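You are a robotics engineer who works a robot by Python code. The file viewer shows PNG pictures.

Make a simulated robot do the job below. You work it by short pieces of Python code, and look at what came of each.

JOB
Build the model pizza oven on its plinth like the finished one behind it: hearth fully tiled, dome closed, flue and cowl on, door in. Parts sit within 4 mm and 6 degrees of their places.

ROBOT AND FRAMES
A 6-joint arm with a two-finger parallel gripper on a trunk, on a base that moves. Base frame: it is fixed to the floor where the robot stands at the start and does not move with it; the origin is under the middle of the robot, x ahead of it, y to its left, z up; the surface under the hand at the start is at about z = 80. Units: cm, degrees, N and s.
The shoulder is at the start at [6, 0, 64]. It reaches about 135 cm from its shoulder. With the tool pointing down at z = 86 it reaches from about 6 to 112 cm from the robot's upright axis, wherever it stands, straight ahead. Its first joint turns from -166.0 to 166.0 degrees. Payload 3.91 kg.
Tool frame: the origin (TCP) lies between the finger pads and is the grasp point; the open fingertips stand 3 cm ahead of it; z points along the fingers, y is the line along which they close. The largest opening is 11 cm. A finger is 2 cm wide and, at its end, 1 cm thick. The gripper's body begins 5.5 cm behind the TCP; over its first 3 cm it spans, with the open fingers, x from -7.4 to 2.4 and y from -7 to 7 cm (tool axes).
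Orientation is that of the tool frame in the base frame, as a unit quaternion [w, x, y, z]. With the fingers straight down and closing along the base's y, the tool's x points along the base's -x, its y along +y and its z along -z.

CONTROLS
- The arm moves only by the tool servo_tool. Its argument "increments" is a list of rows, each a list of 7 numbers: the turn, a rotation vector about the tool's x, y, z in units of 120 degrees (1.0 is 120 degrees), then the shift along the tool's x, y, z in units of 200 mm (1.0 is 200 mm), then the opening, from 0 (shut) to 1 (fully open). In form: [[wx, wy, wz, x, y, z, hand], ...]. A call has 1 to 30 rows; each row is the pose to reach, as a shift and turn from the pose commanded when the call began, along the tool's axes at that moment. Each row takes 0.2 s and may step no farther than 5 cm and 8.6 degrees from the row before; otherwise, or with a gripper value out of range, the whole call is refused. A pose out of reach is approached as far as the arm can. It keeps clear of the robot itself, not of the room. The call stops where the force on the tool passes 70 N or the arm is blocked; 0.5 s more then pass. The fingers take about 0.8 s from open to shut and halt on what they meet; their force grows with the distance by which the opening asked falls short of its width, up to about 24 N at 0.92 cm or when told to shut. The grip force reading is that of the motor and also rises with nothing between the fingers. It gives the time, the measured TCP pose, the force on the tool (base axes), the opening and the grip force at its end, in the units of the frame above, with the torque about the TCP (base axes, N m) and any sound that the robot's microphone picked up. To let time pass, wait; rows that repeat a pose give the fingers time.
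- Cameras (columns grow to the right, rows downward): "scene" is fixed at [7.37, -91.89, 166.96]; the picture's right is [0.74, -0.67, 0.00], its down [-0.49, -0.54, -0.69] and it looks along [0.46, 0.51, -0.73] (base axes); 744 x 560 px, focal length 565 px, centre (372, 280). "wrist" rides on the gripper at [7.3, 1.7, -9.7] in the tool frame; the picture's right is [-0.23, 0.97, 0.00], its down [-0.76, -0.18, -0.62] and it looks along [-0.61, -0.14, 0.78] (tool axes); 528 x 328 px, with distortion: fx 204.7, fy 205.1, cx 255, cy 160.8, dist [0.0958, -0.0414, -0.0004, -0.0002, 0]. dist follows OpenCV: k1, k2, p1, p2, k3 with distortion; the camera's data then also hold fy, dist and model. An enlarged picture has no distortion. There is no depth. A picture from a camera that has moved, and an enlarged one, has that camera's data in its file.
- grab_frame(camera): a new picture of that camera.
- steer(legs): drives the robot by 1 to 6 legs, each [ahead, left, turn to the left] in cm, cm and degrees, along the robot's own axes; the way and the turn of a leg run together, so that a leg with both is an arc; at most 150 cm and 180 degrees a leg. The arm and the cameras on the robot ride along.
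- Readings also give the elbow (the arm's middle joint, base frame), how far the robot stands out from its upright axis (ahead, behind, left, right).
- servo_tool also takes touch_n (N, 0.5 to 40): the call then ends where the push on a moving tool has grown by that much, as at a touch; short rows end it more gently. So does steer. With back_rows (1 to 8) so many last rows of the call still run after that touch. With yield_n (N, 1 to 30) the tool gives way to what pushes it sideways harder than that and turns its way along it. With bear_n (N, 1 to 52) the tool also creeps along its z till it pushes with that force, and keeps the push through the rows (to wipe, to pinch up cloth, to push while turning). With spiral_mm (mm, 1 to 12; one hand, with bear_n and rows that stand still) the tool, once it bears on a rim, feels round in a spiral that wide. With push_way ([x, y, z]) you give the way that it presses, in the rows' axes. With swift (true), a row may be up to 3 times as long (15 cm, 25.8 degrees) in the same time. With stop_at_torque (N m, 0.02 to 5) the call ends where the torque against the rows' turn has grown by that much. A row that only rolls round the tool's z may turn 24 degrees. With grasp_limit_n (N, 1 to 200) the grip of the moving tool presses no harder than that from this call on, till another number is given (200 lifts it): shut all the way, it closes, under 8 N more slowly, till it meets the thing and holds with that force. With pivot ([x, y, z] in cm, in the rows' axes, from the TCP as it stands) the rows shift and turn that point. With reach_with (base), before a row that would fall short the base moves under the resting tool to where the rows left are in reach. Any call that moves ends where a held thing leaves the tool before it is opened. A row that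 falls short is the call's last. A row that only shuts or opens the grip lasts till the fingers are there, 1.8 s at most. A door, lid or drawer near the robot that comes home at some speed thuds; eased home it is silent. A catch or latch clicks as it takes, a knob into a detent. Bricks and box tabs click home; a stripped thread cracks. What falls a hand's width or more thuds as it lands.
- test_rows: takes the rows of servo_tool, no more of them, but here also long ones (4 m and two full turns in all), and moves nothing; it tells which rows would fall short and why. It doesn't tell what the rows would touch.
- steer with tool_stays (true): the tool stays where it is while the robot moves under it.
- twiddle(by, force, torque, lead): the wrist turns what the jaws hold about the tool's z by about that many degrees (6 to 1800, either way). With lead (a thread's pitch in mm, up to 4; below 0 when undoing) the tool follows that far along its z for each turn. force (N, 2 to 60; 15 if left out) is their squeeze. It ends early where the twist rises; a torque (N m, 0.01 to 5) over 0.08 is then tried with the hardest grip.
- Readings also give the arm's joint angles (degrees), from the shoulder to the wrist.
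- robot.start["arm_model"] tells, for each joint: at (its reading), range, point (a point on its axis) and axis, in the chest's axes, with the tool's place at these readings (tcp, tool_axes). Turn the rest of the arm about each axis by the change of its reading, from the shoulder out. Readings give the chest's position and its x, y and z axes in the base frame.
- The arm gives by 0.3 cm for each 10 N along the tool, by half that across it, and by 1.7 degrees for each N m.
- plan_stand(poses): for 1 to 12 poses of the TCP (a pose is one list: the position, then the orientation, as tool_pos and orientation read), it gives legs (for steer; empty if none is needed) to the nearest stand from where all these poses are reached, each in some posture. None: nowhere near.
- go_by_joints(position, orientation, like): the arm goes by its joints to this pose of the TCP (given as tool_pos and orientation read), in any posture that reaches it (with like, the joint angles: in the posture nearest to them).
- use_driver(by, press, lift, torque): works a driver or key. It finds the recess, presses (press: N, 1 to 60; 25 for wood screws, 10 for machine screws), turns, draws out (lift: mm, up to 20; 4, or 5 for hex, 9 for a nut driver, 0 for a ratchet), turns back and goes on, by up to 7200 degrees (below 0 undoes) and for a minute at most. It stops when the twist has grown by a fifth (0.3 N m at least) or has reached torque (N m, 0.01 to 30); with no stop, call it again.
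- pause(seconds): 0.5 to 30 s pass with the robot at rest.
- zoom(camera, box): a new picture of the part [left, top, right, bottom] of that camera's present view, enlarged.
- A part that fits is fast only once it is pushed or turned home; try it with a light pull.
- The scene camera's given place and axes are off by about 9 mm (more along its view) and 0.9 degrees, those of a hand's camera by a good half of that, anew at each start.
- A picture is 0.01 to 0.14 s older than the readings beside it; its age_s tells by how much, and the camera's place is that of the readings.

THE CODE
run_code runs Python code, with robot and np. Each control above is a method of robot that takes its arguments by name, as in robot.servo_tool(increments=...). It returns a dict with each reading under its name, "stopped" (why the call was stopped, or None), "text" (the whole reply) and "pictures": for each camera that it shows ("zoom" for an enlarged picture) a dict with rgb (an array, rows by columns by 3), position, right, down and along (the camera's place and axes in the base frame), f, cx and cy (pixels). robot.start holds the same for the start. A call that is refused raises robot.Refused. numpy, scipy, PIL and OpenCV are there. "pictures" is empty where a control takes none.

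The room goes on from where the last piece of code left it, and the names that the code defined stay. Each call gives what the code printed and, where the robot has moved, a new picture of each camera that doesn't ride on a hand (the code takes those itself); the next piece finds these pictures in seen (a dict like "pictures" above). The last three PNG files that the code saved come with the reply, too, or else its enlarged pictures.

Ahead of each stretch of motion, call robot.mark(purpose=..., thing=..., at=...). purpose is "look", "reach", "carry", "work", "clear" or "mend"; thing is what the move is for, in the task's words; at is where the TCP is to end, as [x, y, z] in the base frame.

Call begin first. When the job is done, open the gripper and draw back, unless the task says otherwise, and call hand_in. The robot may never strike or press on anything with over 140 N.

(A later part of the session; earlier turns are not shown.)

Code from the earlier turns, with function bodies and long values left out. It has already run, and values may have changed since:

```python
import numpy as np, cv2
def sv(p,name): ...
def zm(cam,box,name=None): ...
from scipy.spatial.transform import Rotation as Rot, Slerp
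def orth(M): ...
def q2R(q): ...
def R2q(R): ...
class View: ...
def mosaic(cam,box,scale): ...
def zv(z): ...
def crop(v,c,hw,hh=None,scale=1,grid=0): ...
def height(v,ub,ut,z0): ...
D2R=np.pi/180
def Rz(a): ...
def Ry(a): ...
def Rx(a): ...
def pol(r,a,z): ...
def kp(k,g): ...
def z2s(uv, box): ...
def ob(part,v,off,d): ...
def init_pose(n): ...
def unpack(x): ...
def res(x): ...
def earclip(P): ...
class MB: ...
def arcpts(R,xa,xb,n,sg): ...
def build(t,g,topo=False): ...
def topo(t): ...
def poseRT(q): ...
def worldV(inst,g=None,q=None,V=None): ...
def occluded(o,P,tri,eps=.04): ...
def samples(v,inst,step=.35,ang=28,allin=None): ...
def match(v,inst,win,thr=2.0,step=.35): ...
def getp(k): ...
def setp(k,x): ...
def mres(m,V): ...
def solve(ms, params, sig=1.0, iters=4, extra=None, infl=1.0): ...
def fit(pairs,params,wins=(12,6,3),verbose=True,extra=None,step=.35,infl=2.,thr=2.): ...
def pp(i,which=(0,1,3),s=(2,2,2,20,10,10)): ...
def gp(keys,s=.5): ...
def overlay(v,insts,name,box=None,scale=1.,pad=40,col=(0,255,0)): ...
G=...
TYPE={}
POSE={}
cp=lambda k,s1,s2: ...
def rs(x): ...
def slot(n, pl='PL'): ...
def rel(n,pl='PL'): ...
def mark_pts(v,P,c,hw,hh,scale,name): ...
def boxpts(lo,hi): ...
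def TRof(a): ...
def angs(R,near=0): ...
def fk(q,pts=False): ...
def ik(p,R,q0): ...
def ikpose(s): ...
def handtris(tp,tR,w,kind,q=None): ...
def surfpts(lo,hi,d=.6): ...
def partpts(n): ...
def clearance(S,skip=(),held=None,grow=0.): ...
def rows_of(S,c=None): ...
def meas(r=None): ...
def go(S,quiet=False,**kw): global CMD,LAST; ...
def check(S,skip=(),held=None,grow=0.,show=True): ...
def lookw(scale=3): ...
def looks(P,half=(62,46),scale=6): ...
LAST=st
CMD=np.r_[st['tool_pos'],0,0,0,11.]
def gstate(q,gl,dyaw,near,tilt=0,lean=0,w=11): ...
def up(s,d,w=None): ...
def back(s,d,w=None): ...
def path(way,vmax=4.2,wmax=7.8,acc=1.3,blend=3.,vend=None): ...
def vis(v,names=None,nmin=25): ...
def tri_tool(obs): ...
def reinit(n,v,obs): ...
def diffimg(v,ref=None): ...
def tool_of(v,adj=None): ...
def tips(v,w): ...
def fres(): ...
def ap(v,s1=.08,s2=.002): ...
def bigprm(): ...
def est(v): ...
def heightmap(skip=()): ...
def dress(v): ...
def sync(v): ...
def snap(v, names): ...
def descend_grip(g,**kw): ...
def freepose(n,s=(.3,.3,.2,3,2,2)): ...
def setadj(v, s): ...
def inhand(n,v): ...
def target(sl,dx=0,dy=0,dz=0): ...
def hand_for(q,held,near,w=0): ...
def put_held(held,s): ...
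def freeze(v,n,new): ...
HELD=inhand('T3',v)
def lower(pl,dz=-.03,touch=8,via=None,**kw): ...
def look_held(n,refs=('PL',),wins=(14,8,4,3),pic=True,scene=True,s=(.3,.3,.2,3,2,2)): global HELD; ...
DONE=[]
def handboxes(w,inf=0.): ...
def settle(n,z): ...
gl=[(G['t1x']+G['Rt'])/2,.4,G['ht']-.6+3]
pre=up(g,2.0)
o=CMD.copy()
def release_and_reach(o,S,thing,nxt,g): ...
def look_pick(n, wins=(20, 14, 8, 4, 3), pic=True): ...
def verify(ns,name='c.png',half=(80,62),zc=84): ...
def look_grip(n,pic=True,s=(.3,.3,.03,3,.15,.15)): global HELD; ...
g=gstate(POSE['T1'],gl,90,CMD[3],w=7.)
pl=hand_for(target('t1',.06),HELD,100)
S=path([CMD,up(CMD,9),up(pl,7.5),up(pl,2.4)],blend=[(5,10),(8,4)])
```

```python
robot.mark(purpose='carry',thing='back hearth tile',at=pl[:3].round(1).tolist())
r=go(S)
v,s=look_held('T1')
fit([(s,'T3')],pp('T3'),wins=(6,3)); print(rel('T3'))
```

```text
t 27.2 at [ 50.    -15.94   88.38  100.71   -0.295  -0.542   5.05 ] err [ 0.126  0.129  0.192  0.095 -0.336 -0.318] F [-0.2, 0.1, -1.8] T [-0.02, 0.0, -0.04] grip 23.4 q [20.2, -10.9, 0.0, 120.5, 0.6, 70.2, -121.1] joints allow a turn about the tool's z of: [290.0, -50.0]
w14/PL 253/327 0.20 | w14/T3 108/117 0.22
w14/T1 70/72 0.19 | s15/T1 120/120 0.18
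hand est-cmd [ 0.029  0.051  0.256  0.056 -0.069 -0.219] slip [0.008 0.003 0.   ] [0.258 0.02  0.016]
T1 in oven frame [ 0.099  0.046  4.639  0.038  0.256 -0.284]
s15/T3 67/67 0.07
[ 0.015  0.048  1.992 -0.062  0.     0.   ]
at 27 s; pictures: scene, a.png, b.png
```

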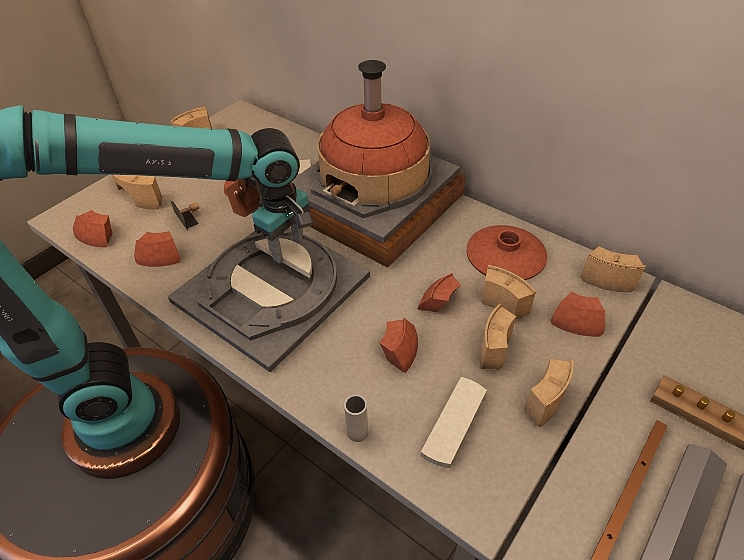

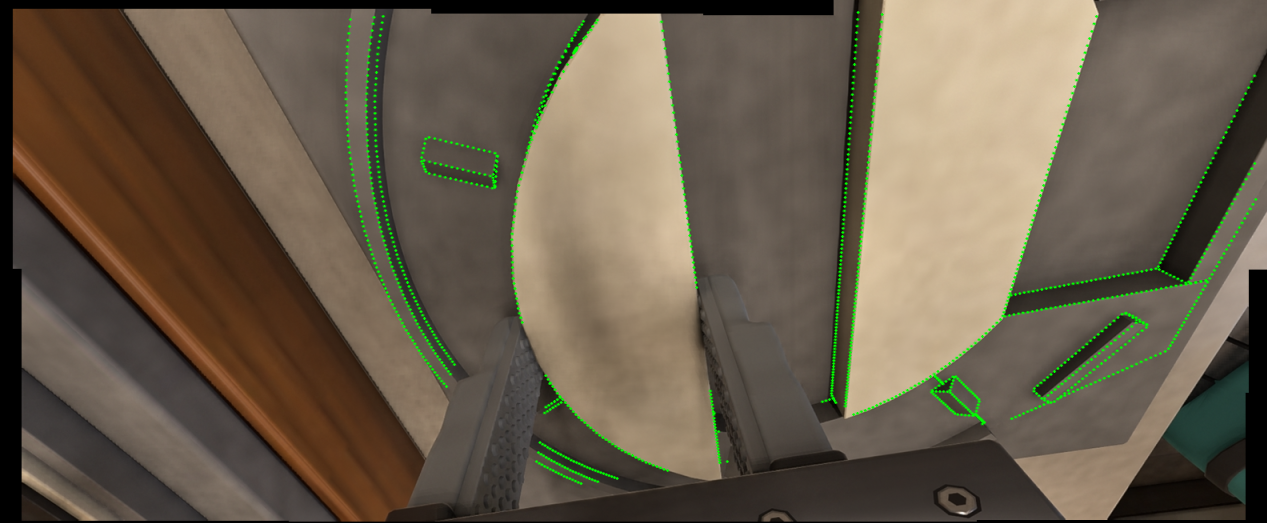

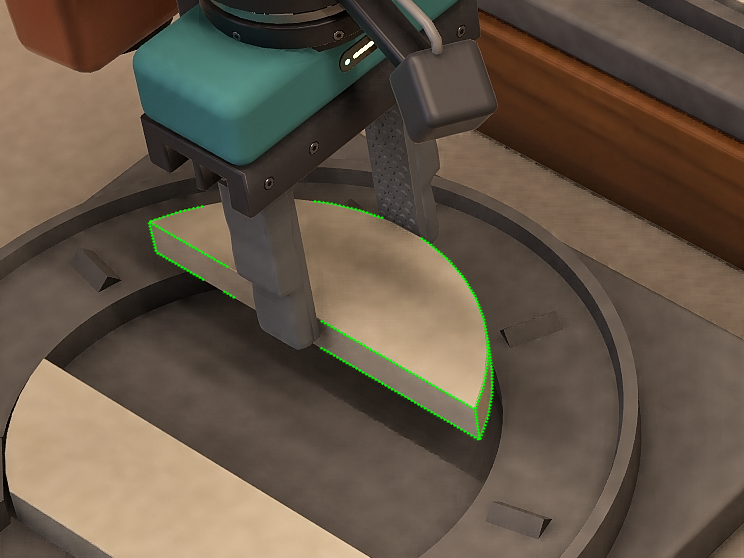

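```python
pl=hand_for(target('t1',.08),HELD,CMD[3]); pl[2]=G['zt']+G['pz']+3+.03; print(pl)
r=lower(pl,dz=0,touch=6)
v,s=look_held('T1')
```

```text
[ 49.912 -16.054  86.28  100.632   0.299  -0.244   0.   ]
t 29.2 at [ 49.83  -16.15   86.23  100.712   0.146  -0.176   5.05 ] err [-0.082 -0.096 -0.05   0.08  -0.152  0.067] F [1.0, 0.9, -0.2] T [0.0, -0.11, -0.01] grip 23.6 q [20.2, -10.2, 0.0, 122.3, 0.2, 67.9, -121.0] joints allow a turn about the tool's z of: [290.0, -50.0]
w16/PL 207/281 0.31 | w16/T3 113/114 0.37
w16/T1 68/69 0.19 | s17/T1 106/107 0.25
hand est-cmd [-0.048 -0.089 -0.012  0.039 -0.026 -0.064] slip [ 0.001 -0.    -0.006] [-0.056  0.127 -0.004]
T1 in oven frame [ 0.019 -0.08   2.501  0.043 -0.067  0.017]
at 29 s; pictures: scene, a.png, b.png
```

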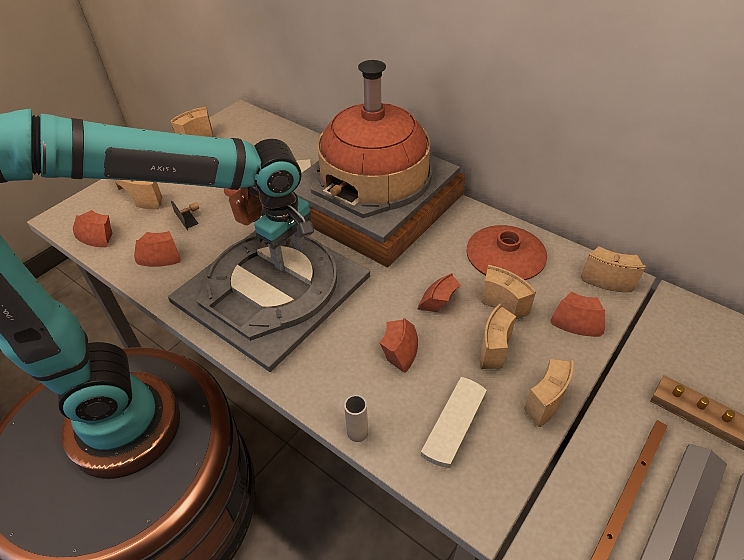

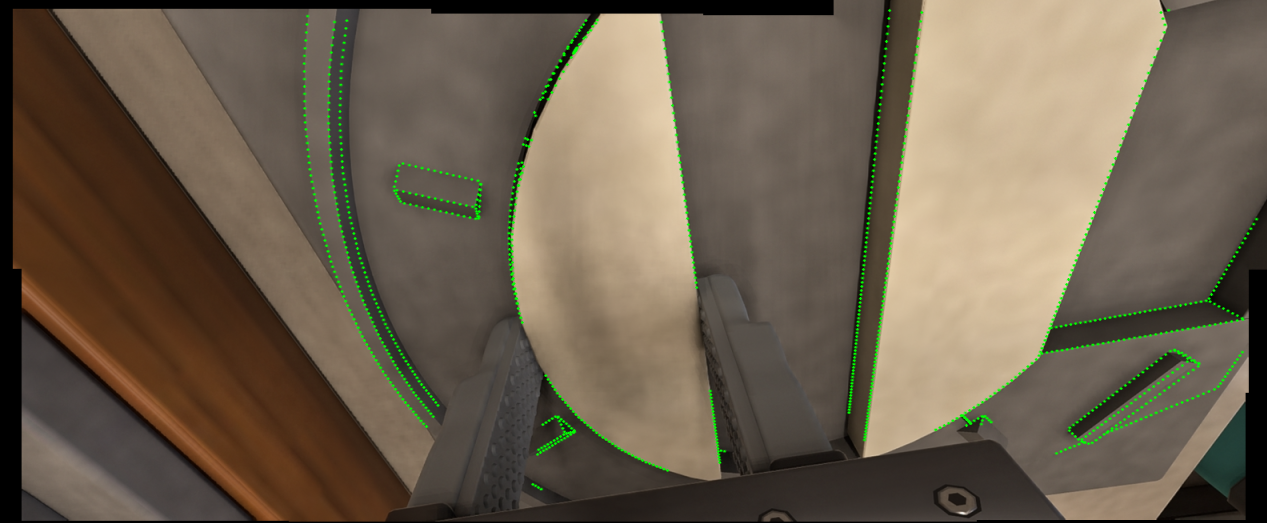

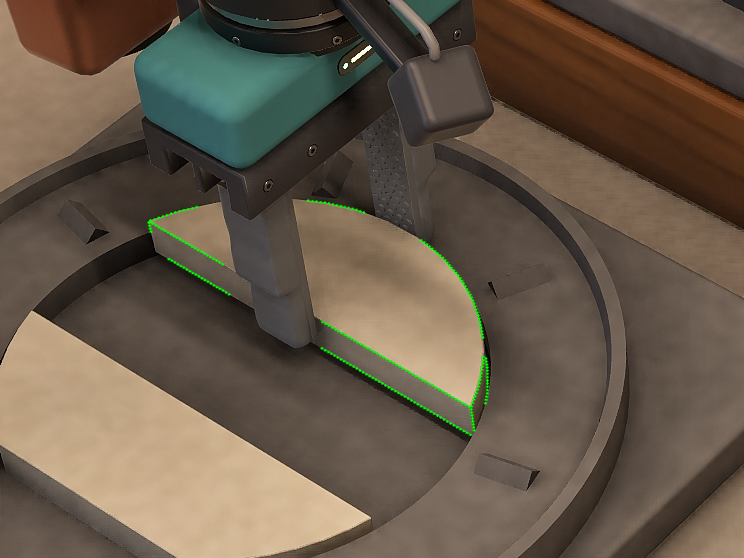

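```python
settle('T1',G['hs']); DONE.append('T1')
gl=[(G['t2a']+G['t2b'])/2,0,G['ht']-.5+3]
g=gstate(POSE['T2'],gl,90,30,w=7.); pre=up(g,2.0); print(g)
o=CMD.copy(); o[6]=5.9
S=path([o,up(o,9),up(g,11),pre],blend=[(5,12),(10,7)])
c=check(np.r_[[o],S,[g]],grow=.4)
c=clearance([g],grow=1.); print(c); c=clearance([g],grow=2.); print(c)
```

```text
[ 48.495 -64.535  84.064  18.546   0.      0.      7.   ]
21 rows; clear body [5.7, 6.5, 8.4, 11.4, 13.7, 14.6, 14.8, 14.7, 14.7, 14.7, 15.7, 13.5, 13.5, 13.4, 17.7, 8.5, 5.9, 3.7, 2.4, 1.8, -0.2] 
 fingers [-0.3, 0.4, 2.4, 5.4, 7.4, 8.7, 8.4, 8.4, 12.1, 9.4, 7.6, 7.2, 12.0, 12.0, 9.9, 8.1, 7.1, 4.9, 3.5, 3.0, 1.0]  
 every row is in reach
[[-0.164 -0.5   99.   ]]
[[-0.164 -0.5   99.   ]]
at 29 s; pictures: scene
```

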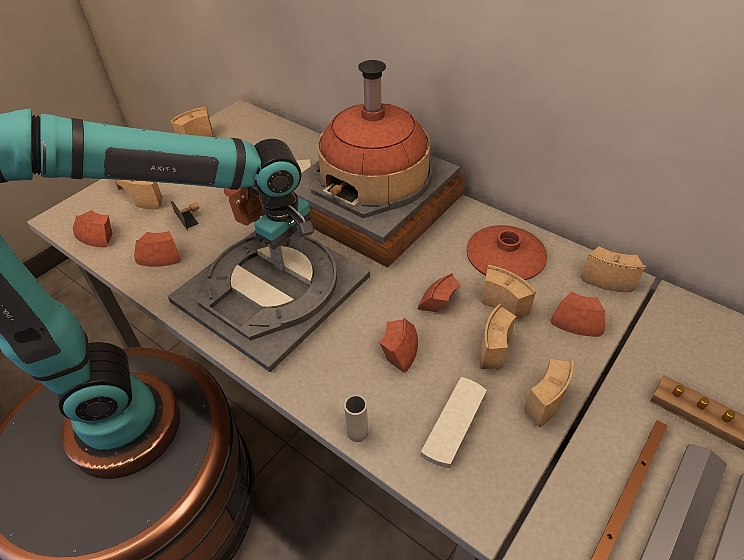

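```python
g=gstate(POSE['T2'],np.array(gl)+[0,.1,0],90,30,lean=-2,w=7.); pre=up(g,2.0)
Vt=(worldV('W2')-g[:3])@TRof(g[3:6]); k=(np.abs(Vt[:,1])<4)&(Vt[:,2]<0); print(Vt[k][np.argsort(-Vt[k][:,0])[:4]])
S=path([o,up(o,9),up(g,11),pre],blend=[(5,12),(10,7)])
r=release_and_reach(o,S,'back hearth tile','middle hearth tile',g)
v,s=look_pick('T2'); verify(['T3','T1']);
```

```text
[[-11.902  -0.029  -3.05 ]
 [-12.08   -0.321  -2.545]
 [-12.098  -0.321  -3.043]
 [-12.847   0.548  -3.017]]
t 34.8 at [ 48.42  -64.4    86.05   18.529   0.007  -2.091   6.98 ] err [-0.17   0.103 -0.014 -0.017  0.007 -0.091] F [0.5, 0.7, 0.4] T [-0.01, -0.02, -0.01] grip 0.0 q [57.2, 18.2, 0.0, 89.2, 2.2, 71.9, -76.4] joints allow a turn about the tool's z of: [240.0, -90.0]
w19/D2 107/111 0.24 | w19/T2 105/105 0.11
hand est-cmd [-0.137  0.083  0.07  -0.11   0.3   -0.076] part moved [ 0.004  0.     0.    -0.016  0.     0.   ]
at 35 s; pictures: scene, a.png, b.png
```

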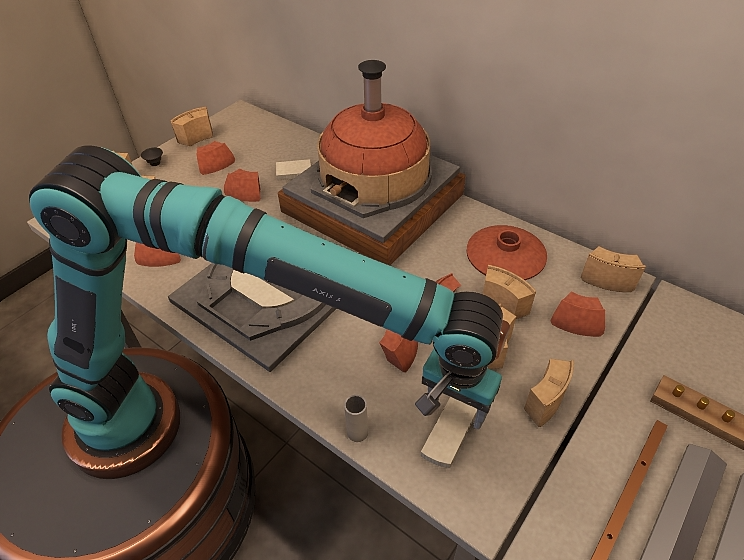

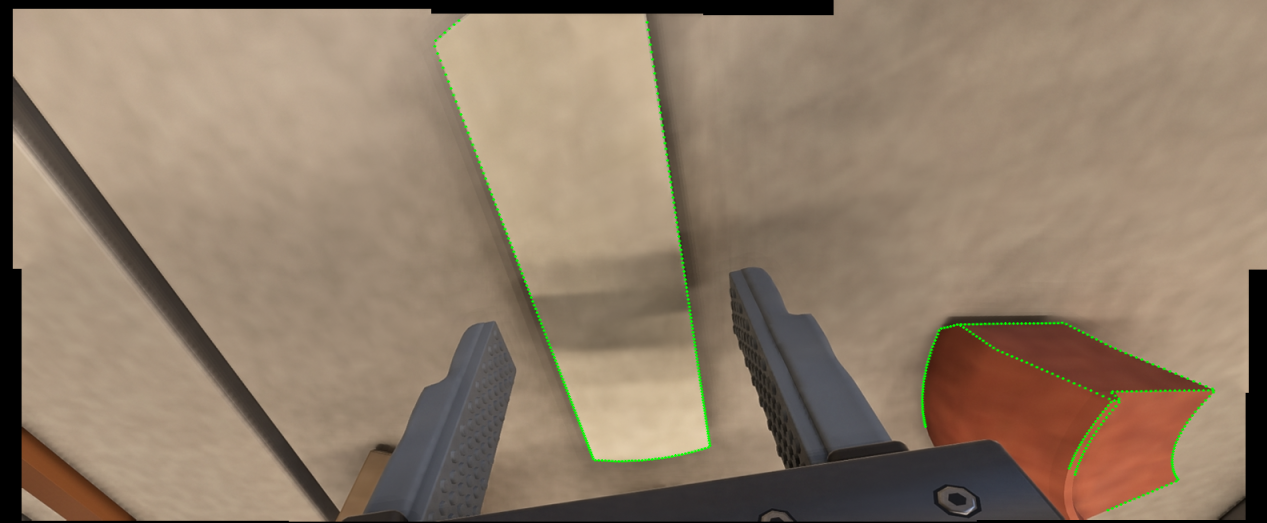

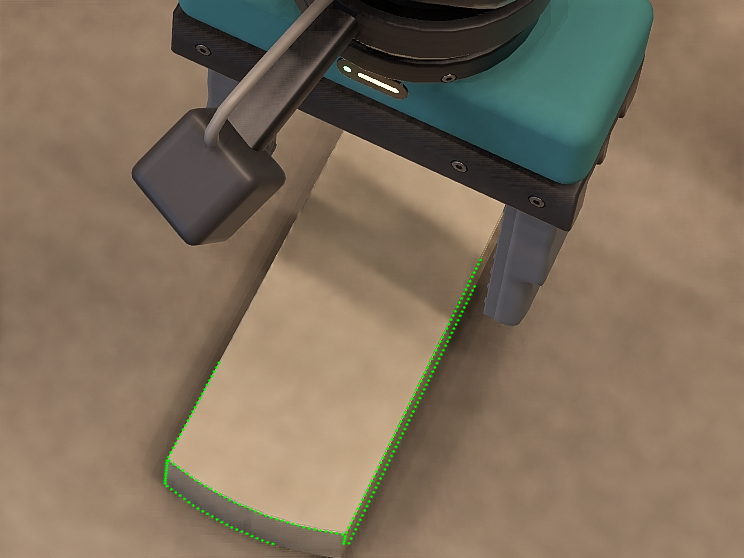

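```python
g=gstate(POSE['T2'],np.array(gl)+[0,.1,0],90,30,lean=-2,w=7.)
r=descend_grip(g)
v=look_grip('T2')
pl=hand_for(target('t2',.05),HELD,100); print(pl)
S=path([CMD,up(CMD,11),up(pl,9),up(pl,2.5)],blend=[(5,10),(10,5)])
c=check(S,skip=['T2'],held=HELD,grow=.5)
```

```text
t 36.8 at [ 48.38  -64.53   83.75   18.527  -0.124  -2.185   5.08 ] err [-0.213 -0.027 -0.314 -0.004 -0.124 -0.185] F [0.1, -0.6, 0.4] T [-0.1, 0.07, -0.02] grip 23.8 q [57.3, 18.8, 0.0, 90.7, 2.3, 69.6, -76.5] joints allow a turn about the tool's z of: [240.0, -90.0]
w21/D2 66/71 0.30 | w21/T2 66/66 0.16
hand est-cmd [-0.022  0.018 -0.071  0.038  0.024 -0.078] part moved [-0.013  0.031  0.033  0.148 -0.055  0.063] origin in hand [0.228 0.564 3.882]
[ 44.796 -17.397  85.952 100.44    0.056  -2.155   0.   ]
18 rows; clear body [1.1, 3.1, 6.5, 9.8, 18.3, 13.6, 13.6, 14.0, 14.9, 14.7, 14.7, 15.0, 14.9, 14.2, 12.5, 10.4, 8.9, 8.3] 
 fingers [1.8, 3.8, 7.2, 10.5, 11.7, 11.9, 7.1, 7.5, 11.9, 11.9, 10.0, 8.1, 8.6, 9.1, 7.5, 5.4, 3.9, 3.4] 
 held [0.9, 3.0, 6.3, 9.6, 10.8, 6.2, 6.2, 6.6, 11.0, 7.3, 7.3, 7.2, 7.5, 6.8, 5.0, 3.1, 1.6, 1.0] 
 every row is in reach
at 37 s; pictures: scene, a.png
```

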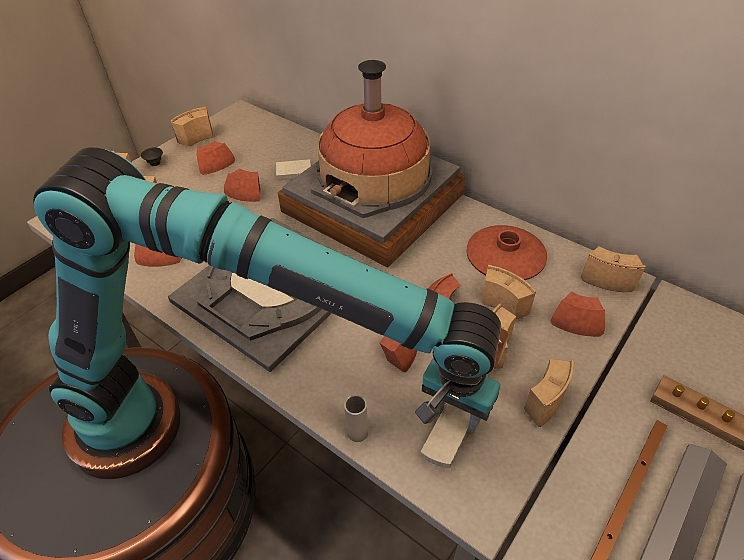

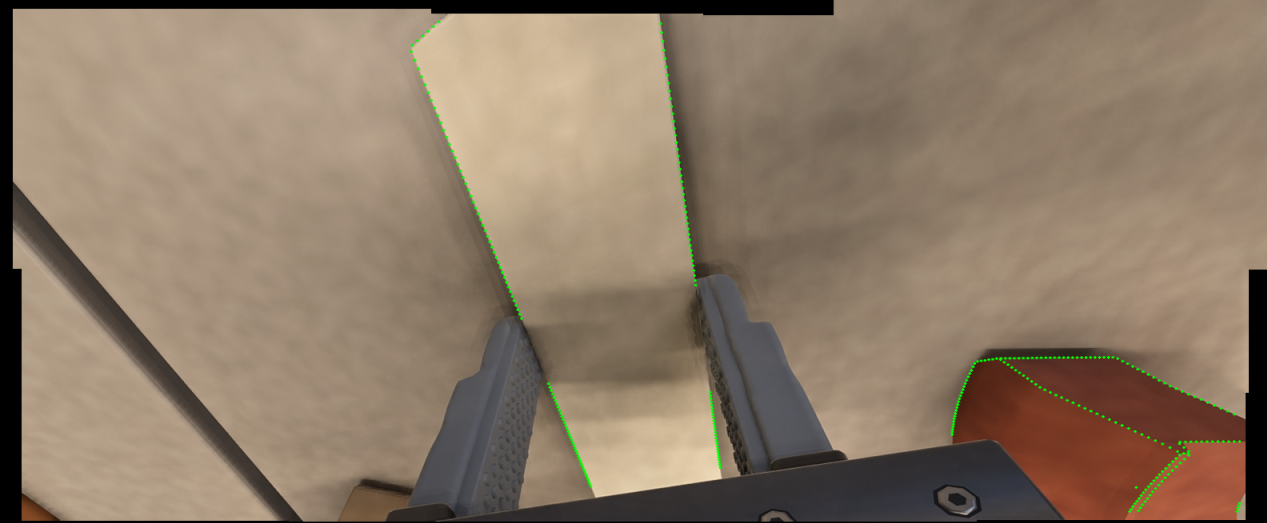

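```python
def look_held(n,wins=(14,8,4,3),pic=True,s=(.3,.3,.2,3,2,2),refit=(),half=(70,56),cen=None):
    global HELD
    put_held(HELD,CMD); v=lookw(3); setadj(v,CMD)
    sc=looks(worldV(n).mean(0) if cen is None else cen,half=half)
    ns=[k for k in vis(v) if k!=n and (k=='PL' or k in DONE)]
    adjp=lambda a,b:[(('a',v,i),None,a if i<3 else b) for i in range(6)]
    refit=[k for k in refit if k in ns or vis(sc,[k],15)]
    rp=sum([pp(k,(0,1,3) if TYPE[k] not in('cap','flue','cowl') else (0,1),(.15,.15,.1,1)) for k in refit],[]); rs=[(sc,k) for k in vis(sc,refit,15)] if refit else []
    fit([(v,k) for k in ns],adjp(.3,.004),wins=(20,14,8),verbose=False)
    fit([(v,k) for k in ns]+rs,adjp(.3,.004)+rp,wins=(8,4,3))
    v.extra=handtris(*tool_of(v),v.w,'wrist'); put_held(HELD,est(v))
    fit([(v,n),(sc,n)],freepose(n,s),wins=wins); h2=inhand(n,v)
    print('hand est-cmd',est(v)-CMD[:6],'slip',h2[2]-HELD[2],Rot.from_matrix(h2[1]@HELD[1].T).as_rotvec()/D2R); print(n,'in oven frame',rel(n))
    for k in refit: print('  ',k,rel(k)[:4])
    HELD=h2; CMD[:6]=est(v)
    if pic:
        overlay(v,ns+[n],'a.png',box=[0,0,1584,654],scale=.8); overlay(sc,[n]+[k for _,k in rs],'b.png',box=[0,0,*sc.img.shape[1::-1]])
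    return v,sc
robot.mark(purpose='carry',thing='middle hearth tile',at=pl[:3].round(1).tolist())
r=go(S)
v,s=look_held('T2',refit=['T1','T3'])
```

```text
t 41.4 at [ 44.96  -17.46   88.03  100.302   0.075  -1.877   5.08 ] err [ 0.164 -0.063 -0.422 -0.138  0.018  0.278] F [1.0, -0.1, -2.6] T [0.01, 0.02, 0.0] grip 24.4 q [24.9, -14.5, 0.0, 124.0, 1.6, 71.5, -125.7] joints allow a turn about the tool's z of: [290.0, -40.0]
w22/PL 333/427 0.29 | w22/T3 31/38 0.81 | s23/T1 32/36 0.22 | s23/T3 103/104 0.39
w22/T2 62/65 0.09 | s23/T2 133/133 0.15
hand est-cmd [ 0.112 -0.115 -0.322 -0.16   0.233  0.342] slip [-0.01   0.     0.026] [ 0.13  -0.027 -0.025]
T2 in oven frame [ 0.122 -0.144  4.147 -0.139 -0.328  0.044]
   T1 [-0.024 -0.082  1.992  0.087]
   T3 [ 0.002  0.028  1.992 -0.076]
at 41 s; pictures: scene, a.png, b.png
```

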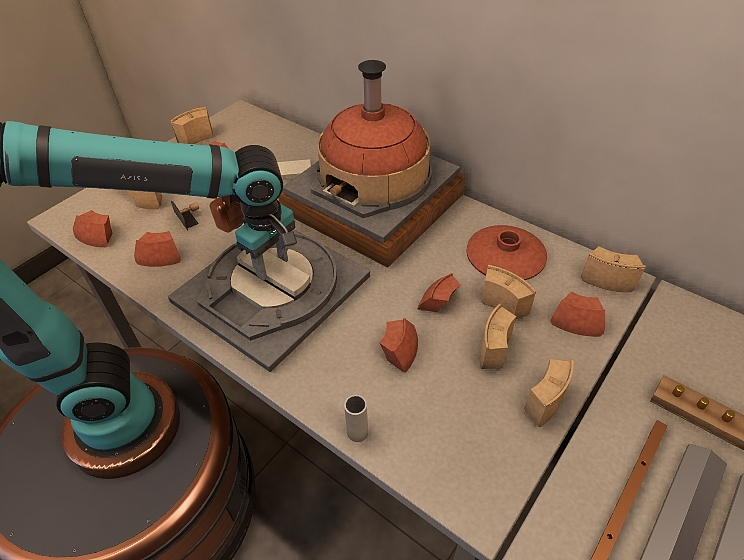

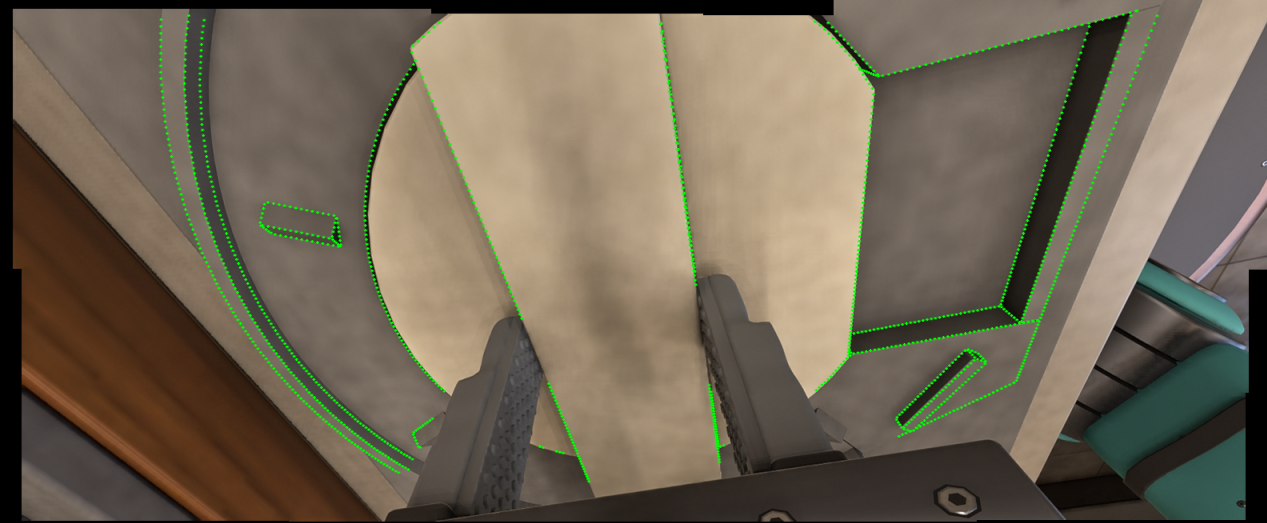

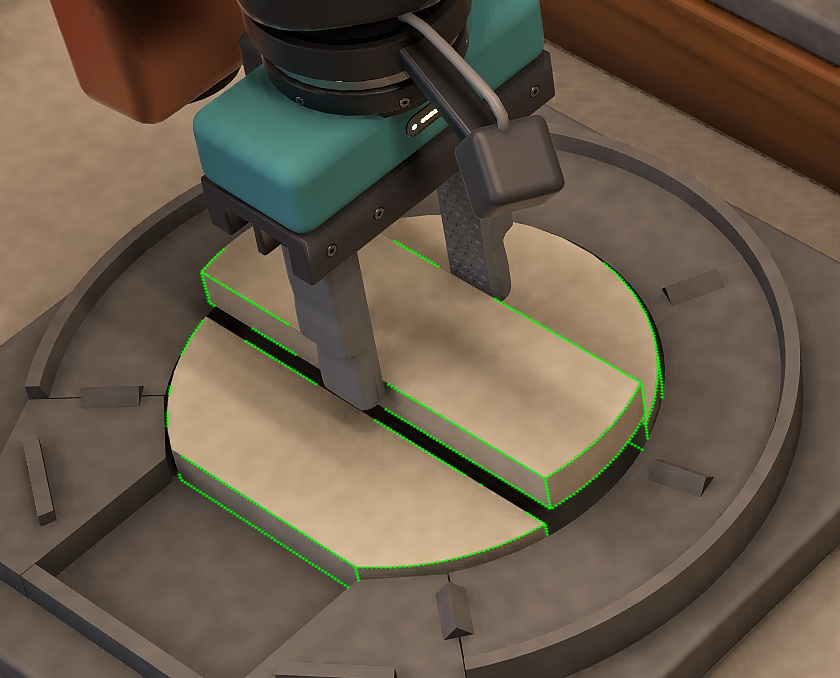

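```python
pl=hand_for(target('t2',.043),HELD,CMD[3]); print(pl)
a=up(pl,G['ht']+.2)
r=go(path([CMD,a],vmax=.4,acc=.2),touch_n=6)
v,s=look_held('T2',refit=['T1','T3'],pic=False)
```

```text
[ 44.8   -17.406  85.976 100.421   0.188  -2.128   0.   ]
t 42.5 at [ 44.71  -17.28   87.44  100.294  -0.365  -2.244   5.08 ] err [-0.09   0.126 -0.227 -0.127 -0.552 -0.116] F [0.2, 0.9, -2.9] T [-0.02, 0.02, 0.0] grip 23.8 q [25.1, -14.5, 0.0, 124.6, 2.1, 70.9, -126.0] joints allow a turn about the tool's z of: [290.0, -40.0]
w24/PL 327/406 0.23 | w24/T1 38/39 0.33 | w24/T3 50/56 0.93 | s25/T1 31/33 0.31 | s25/T3 77/79 0.46
w24/T2 65/65 0.09 | s25/T2 102/102 0.13
hand est-cmd [-0.007 -0.009 -0.071 -0.158 -0.256 -0.005] slip [ 0.014  0.002 -0.015] [-0.132  0.035  0.013]
T2 in oven frame [ 0.05  -0.019  3.624 -0.166 -0.008 -0.127]
   T1 [-0.013 -0.082  1.992 -0.159]
   T3 [-0.003  0.031  1.992 -0.059]
at 43 s; pictures: scene, 313_zoom.png, 314_zoom.png, 315_zoom.png
```

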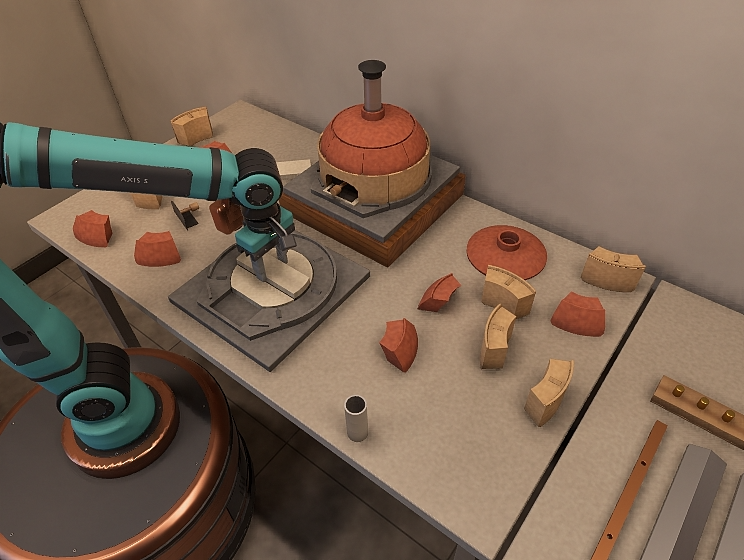

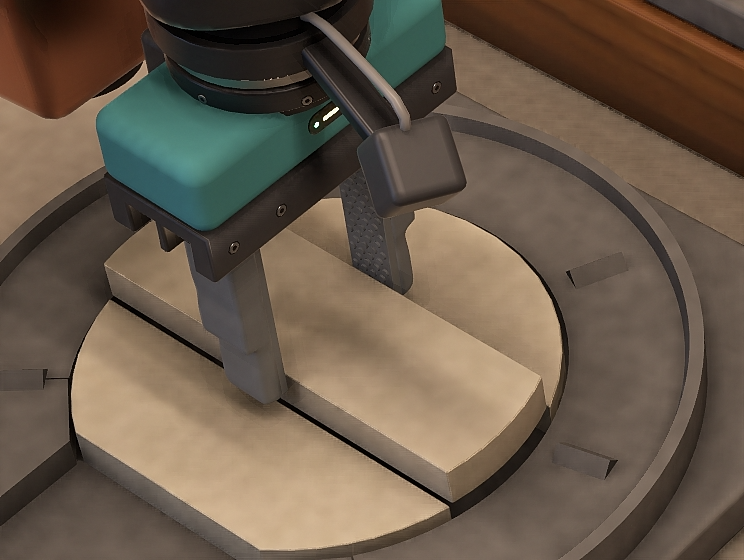

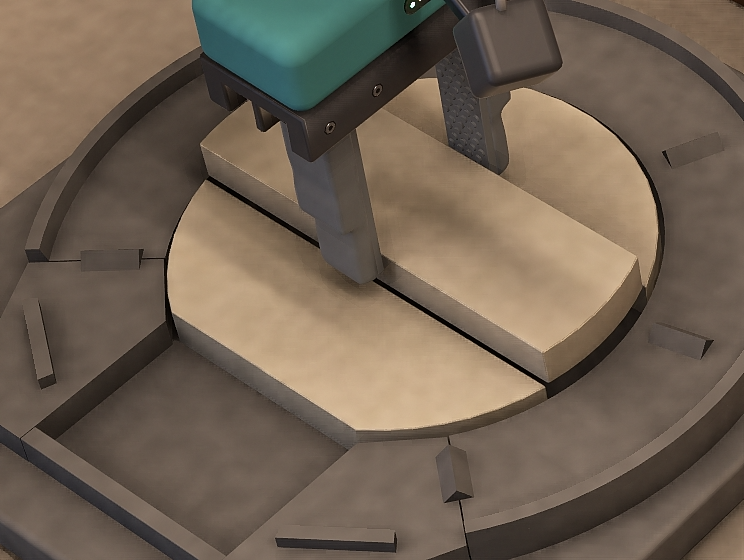

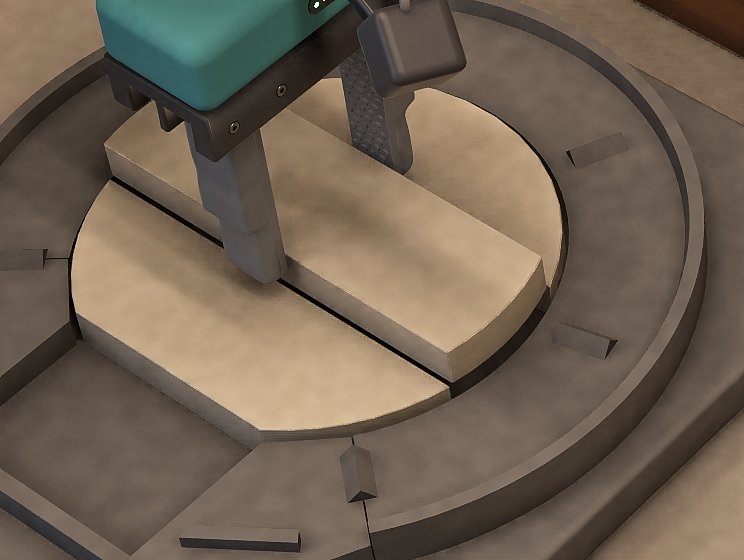

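```python
a=CMD.copy(); a[2]=G['zt']+G['hs']+G['ht']+3+.08
r=go(path([CMD,a],vmax=.35,acc=.2),touch_n=5)
v,s=look_held('T2')
```

```text
t 43.7 at [ 44.71  -17.31   86.59  100.294  -0.365  -2.244   5.08 ] err [-0.083  0.104 -0.045  0.031 -0.296 -0.111] F [0.8, 0.1, -0.9] T [-0.02, 0.05, 0.01] grip 23.5 q [25.1, -14.3, 0.0, 125.3, 2.1, 69.9, -126.1] joints allow a turn about the tool's z of: [290.0, -40.0]
w26/PL 317/378 0.24 | w26/T1 38/42 0.40 | w26/T3 54/65 0.91
w26/T2 65/65 0.11 | s27/T2 84/85 0.09
hand est-cmd [-0.061  0.003  0.103 -0.008 -0.026  0.012] slip [ 0.005  0.002 -0.003] [-0.111 -0.029 -0.001]
T2 in oven frame [-0.01  -0.011  2.769 -0.169 -0.006 -0.041]
at 44 s; pictures: scene, a.png, b.png
```

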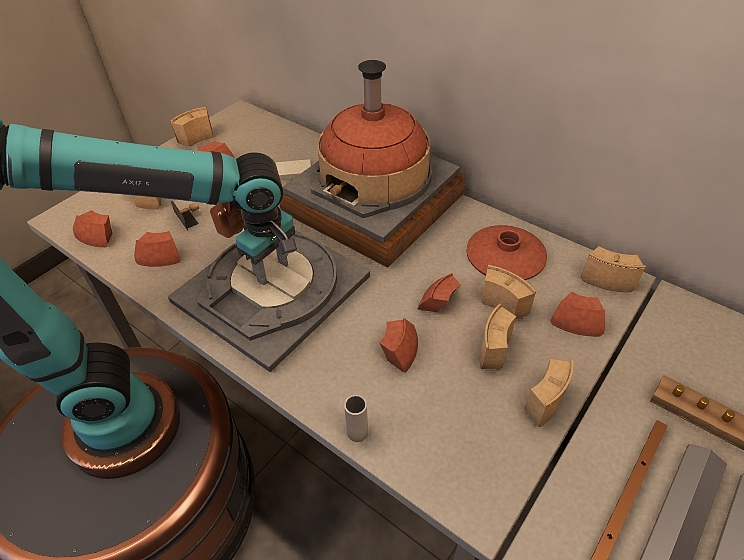

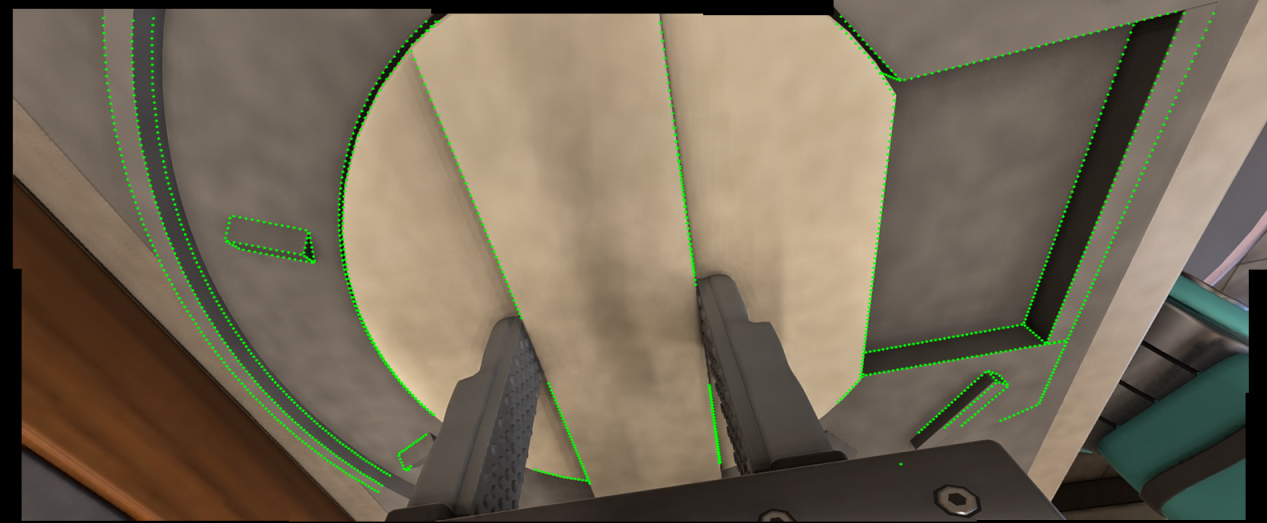

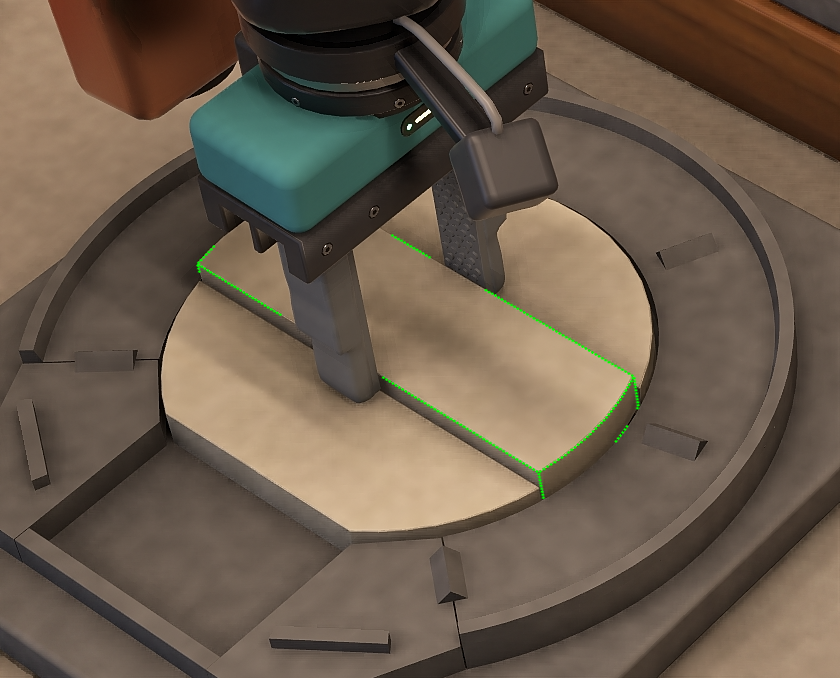

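```python
settle('T2',G['hs']); DONE.append('T2')
gl=[.4,0,G['ht']-.5+3]
g=gstate(POSE['T4'],gl,0,60,w=10.6); pre=up(g,2.0); print(g)
o=CMD.copy(); o[6]=5.9
w2=np.r_[56,4,96,75,0,0,9.5]
S=path([o,up(o,8,7),w2,up(g,10),pre],blend=[(5,8),(10,10),(8,6)])
c=check(np.r_[[o],S,[g]],grow=.4)
print(clearance(S,grow=2.5).min(0))
```

```text
[71.622 12.349 84.064 55.009  0.     0.    10.6  ]
19 rows; clear body [6.6, 7.4, 9.3, 12.2, 14.2, 14.8, 17.0, 17.2, 13.1, 13.0, 14.2, 15.5, 14.8, 15.9, 13.4, 11.2, 9.8, 9.3, 7.3] 
 fingers [0.1, 0.9, 2.8, 5.8, 7.9, 8.3, 8.6, 10.5, 4.6, 4.5, 12.3, 7.1, 6.9, 8.1, 7.1, 4.9, 3.5, 3.0, 1.0]  
 every row is in reach
[ 7.289  0.886 99.   ]
at 44 s; pictures: scene
```

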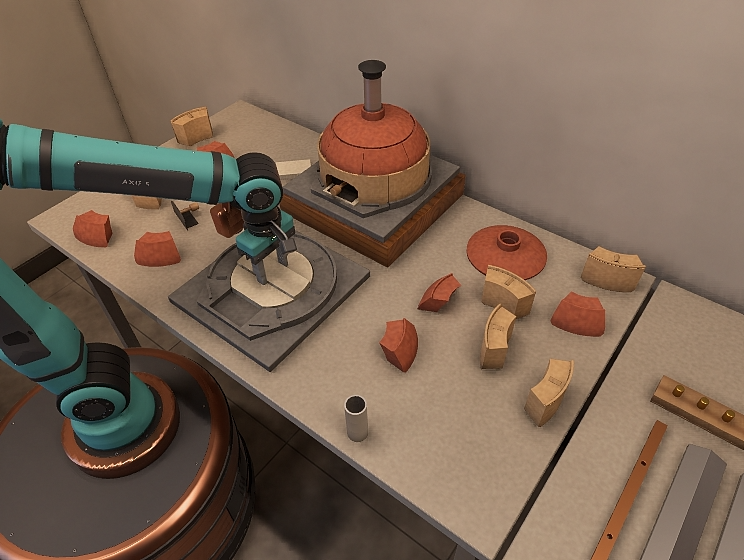

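```python
r=release_and_reach(o,S,'middle hearth tile','threshold tile',g)
v,s=look_pick('T4'); sv3=verify(['T3','T1','T2']);
```

```text
t 48.7 at [71.44  12.74  85.91  55.127  0.208  0.15  10.54 ] err [-0.182  0.391 -0.154  0.119  0.208  0.15 ] F [-0.1, 0.6, -0.1] T [-0.01, 0.0, -0.01] grip 0.0 q [-10.9, 8.7, 0.0, 102.1, 0.1, 69.1, -44.2] joints allow a turn about the tool's z of: [210.0, -120.0]
w29/D4 55/58 0.16 | w29/T4 111/115 0.24
hand est-cmd [-0.188  0.162 -0.092  0.204  0.361  0.005] part moved [0.006 0.005 0.    0.091 0.    0.   ]
s30/T3 126/126 0.10 | s30/T1 105/106 0.10 | s30/T2 122/122 0.22
T3 [-0.016  0.034  1.992 -0.072]
T1 [-0.007 -0.056  1.993  0.015]
T2 [ 0.021  0.025  1.996 -0.217]
at 49 s; pictures: scene, a.png, b.png, c.png
```

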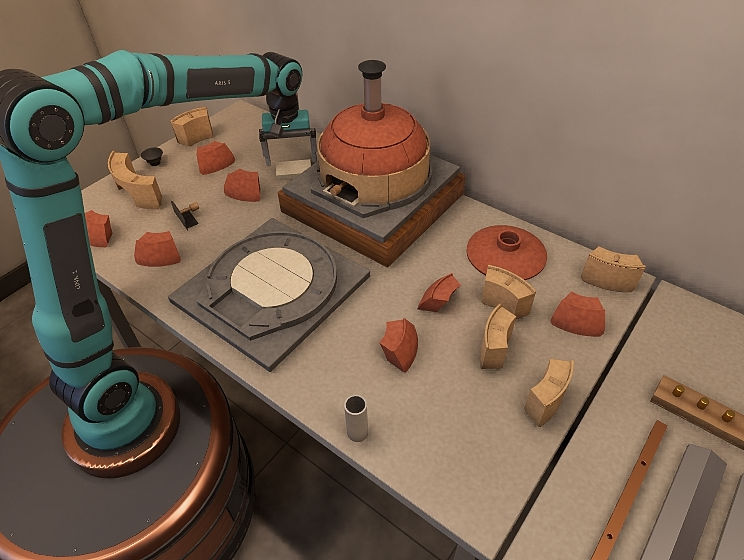

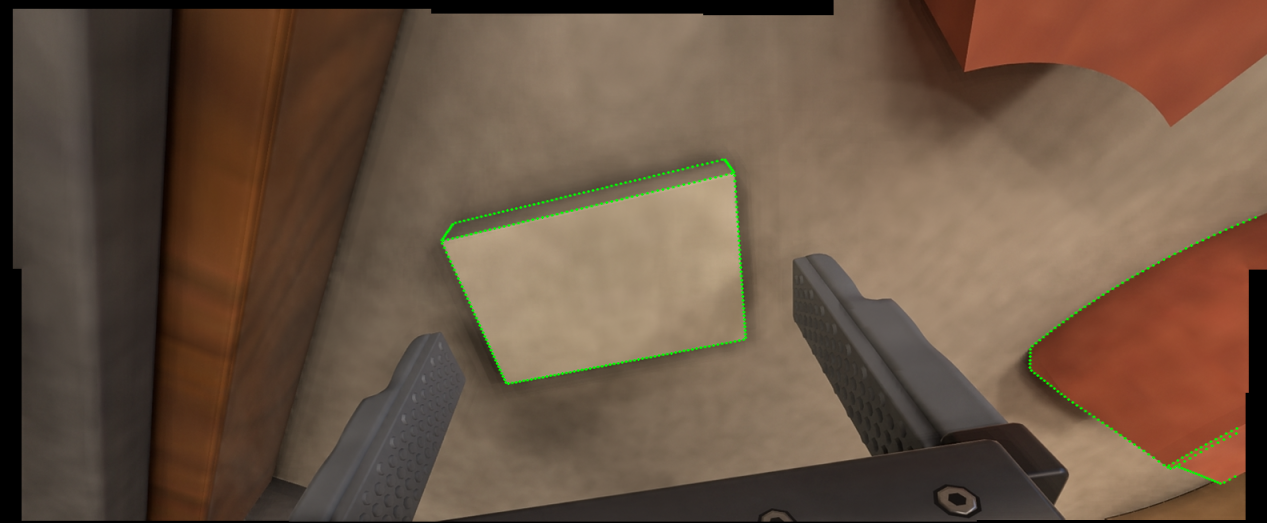

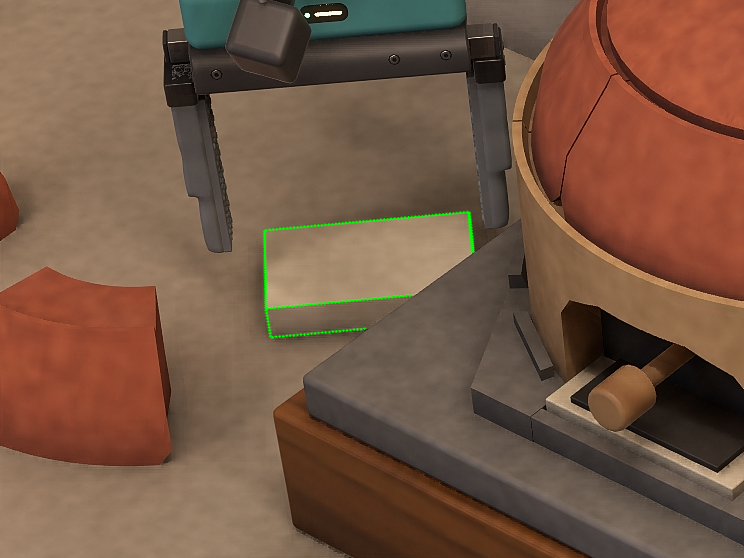

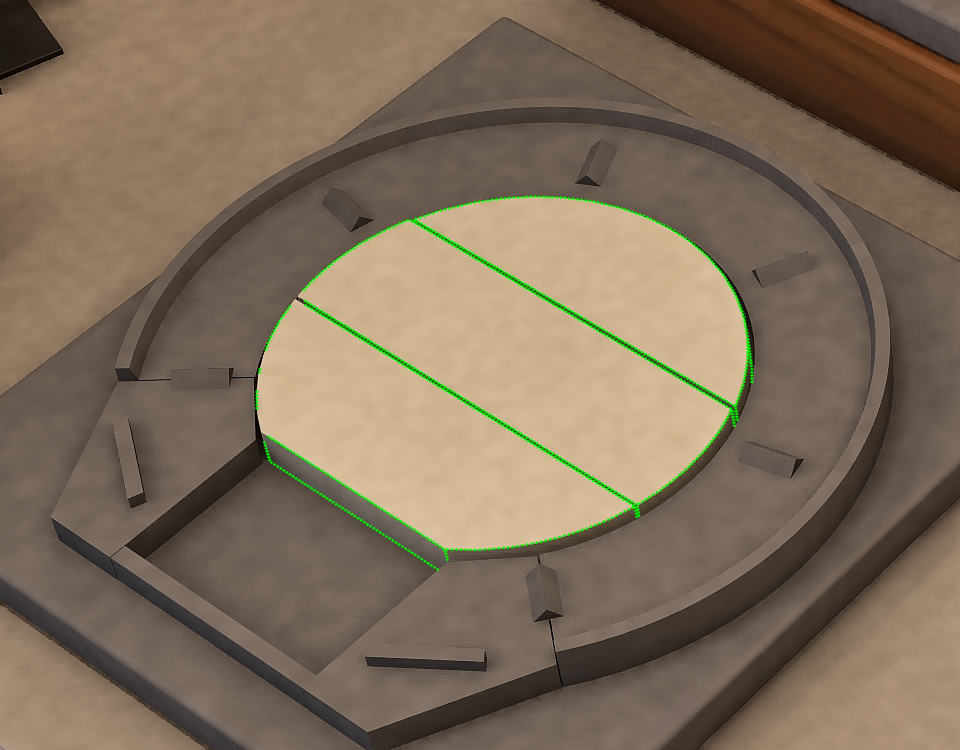

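```python
g=gstate(POSE['T4'],gl,0,60,w=10.6)
r=descend_grip(g)
v=look_grip('T4',pic=False)
T4X=-10.135
pl=hand_for(target('t4'),HELD,10); print(pl,ikpose(pl))
S=path([CMD,up(CMD,11),np.r_[54,2,96,35,0,0,0],up(pl,8),up(pl,2.5)],blend=[(5,8),(10,10),(10,5)])
c=check(S,skip=['T4'],held=HELD,grow=.5)
if 8.5<LAST['width']<9 and c[3:-3].min()>2 and c.min()>0.3:
    robot.mark(purpose='carry',thing='threshold tile',at=pl[:3].round(1).tolist())
    r=go(S); v,s=look_held('T4',half=(62,46))
```

```text
t 50.7 at [71.57  12.4   84.25  54.923 -0.415 -0.301  8.86 ] err [-0.058  0.045  0.186 -0.177 -0.415 -0.301] F [-0.4, 1.2, 1.3] T [0.05, -0.02, 0.01] grip 23.9 q [-10.7, 9.1, 0.0, 103.5, -0.1, 66.7, -44.4] joints allow a turn about the tool's z of: [210.0, -120.0]
w31/T4 94/102 0.16
hand est-cmd [ 0.017  0.013  0.121 -0.001 -0.036 -0.14 ] part moved [ 0.066  0.096 -0.025 -0.182 -0.021  0.025] origin in hand [0.314 0.009 4.137]
[ 34.536 -19.395  86.202  10.732  -0.044  -0.172   0.   ] (array([ 34.237, -22.897,   0.   , 132.232,   0.098,  70.515, -45.003]), np.float64(2.8914911234448697e-14))
19 rows; clear body [8.0, 10.0, 13.1, 16.7, 18.3, 14.9, 13.1, 13.1, 12.9, 10.8, 10.7, 14.7, 14.4, 14.1, 13.6, 12.2, 10.4, 9.0, 8.5] 
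 fingers [1.7, 3.7, 6.8, 10.4, 12.0, 12.4, 12.6, 12.7, 12.5, 10.6, 8.6, 8.4, 8.4, 8.1, 7.3, 5.9, 5.5, 4.2, 3.6] 
 held [0.6, 2.5, 5.7, 9.3, 10.9, 6.4, 3.4, 5.5, 9.5, 7.6, 7.4, 7.2, 7.0, 6.7, 5.9, 4.4, 2.9, 1.6, 1.0] 
 every row is in reach
t 55.0 at [ 34.51  -19.38   88.49   10.668  -0.26   -0.321   8.86 ] err [-0.026  0.015 -0.212 -0.064 -0.216 -0.149] F [-1.0, -0.3, -1.8] T [0.0, -0.01, -0.03] grip 24.0 q [34.3, -23.6, 0.0, 130.0, 0.2, 73.0, -45.1] joints allow a turn about the tool's z of: [210.0, -120.0]
w32/PL 324/354 0.24 | w32/T2 44/46 0.26 | w32/T3 44/59 0.30
w32/T4 101/101 0.12 | s33/T4 84/85 0.16
hand est-cmd [ 0.132 -0.148 -0.079 -0.045 -0.008 -0.1  ] slip [ 0.008  0.001 -0.016] [-0.303 -0.138 -0.117]
T4 in oven frame [-10.033  -0.168   4.428   0.073   0.333  -0.178]
at 55 s; pictures: scene, a.png, b.png
```

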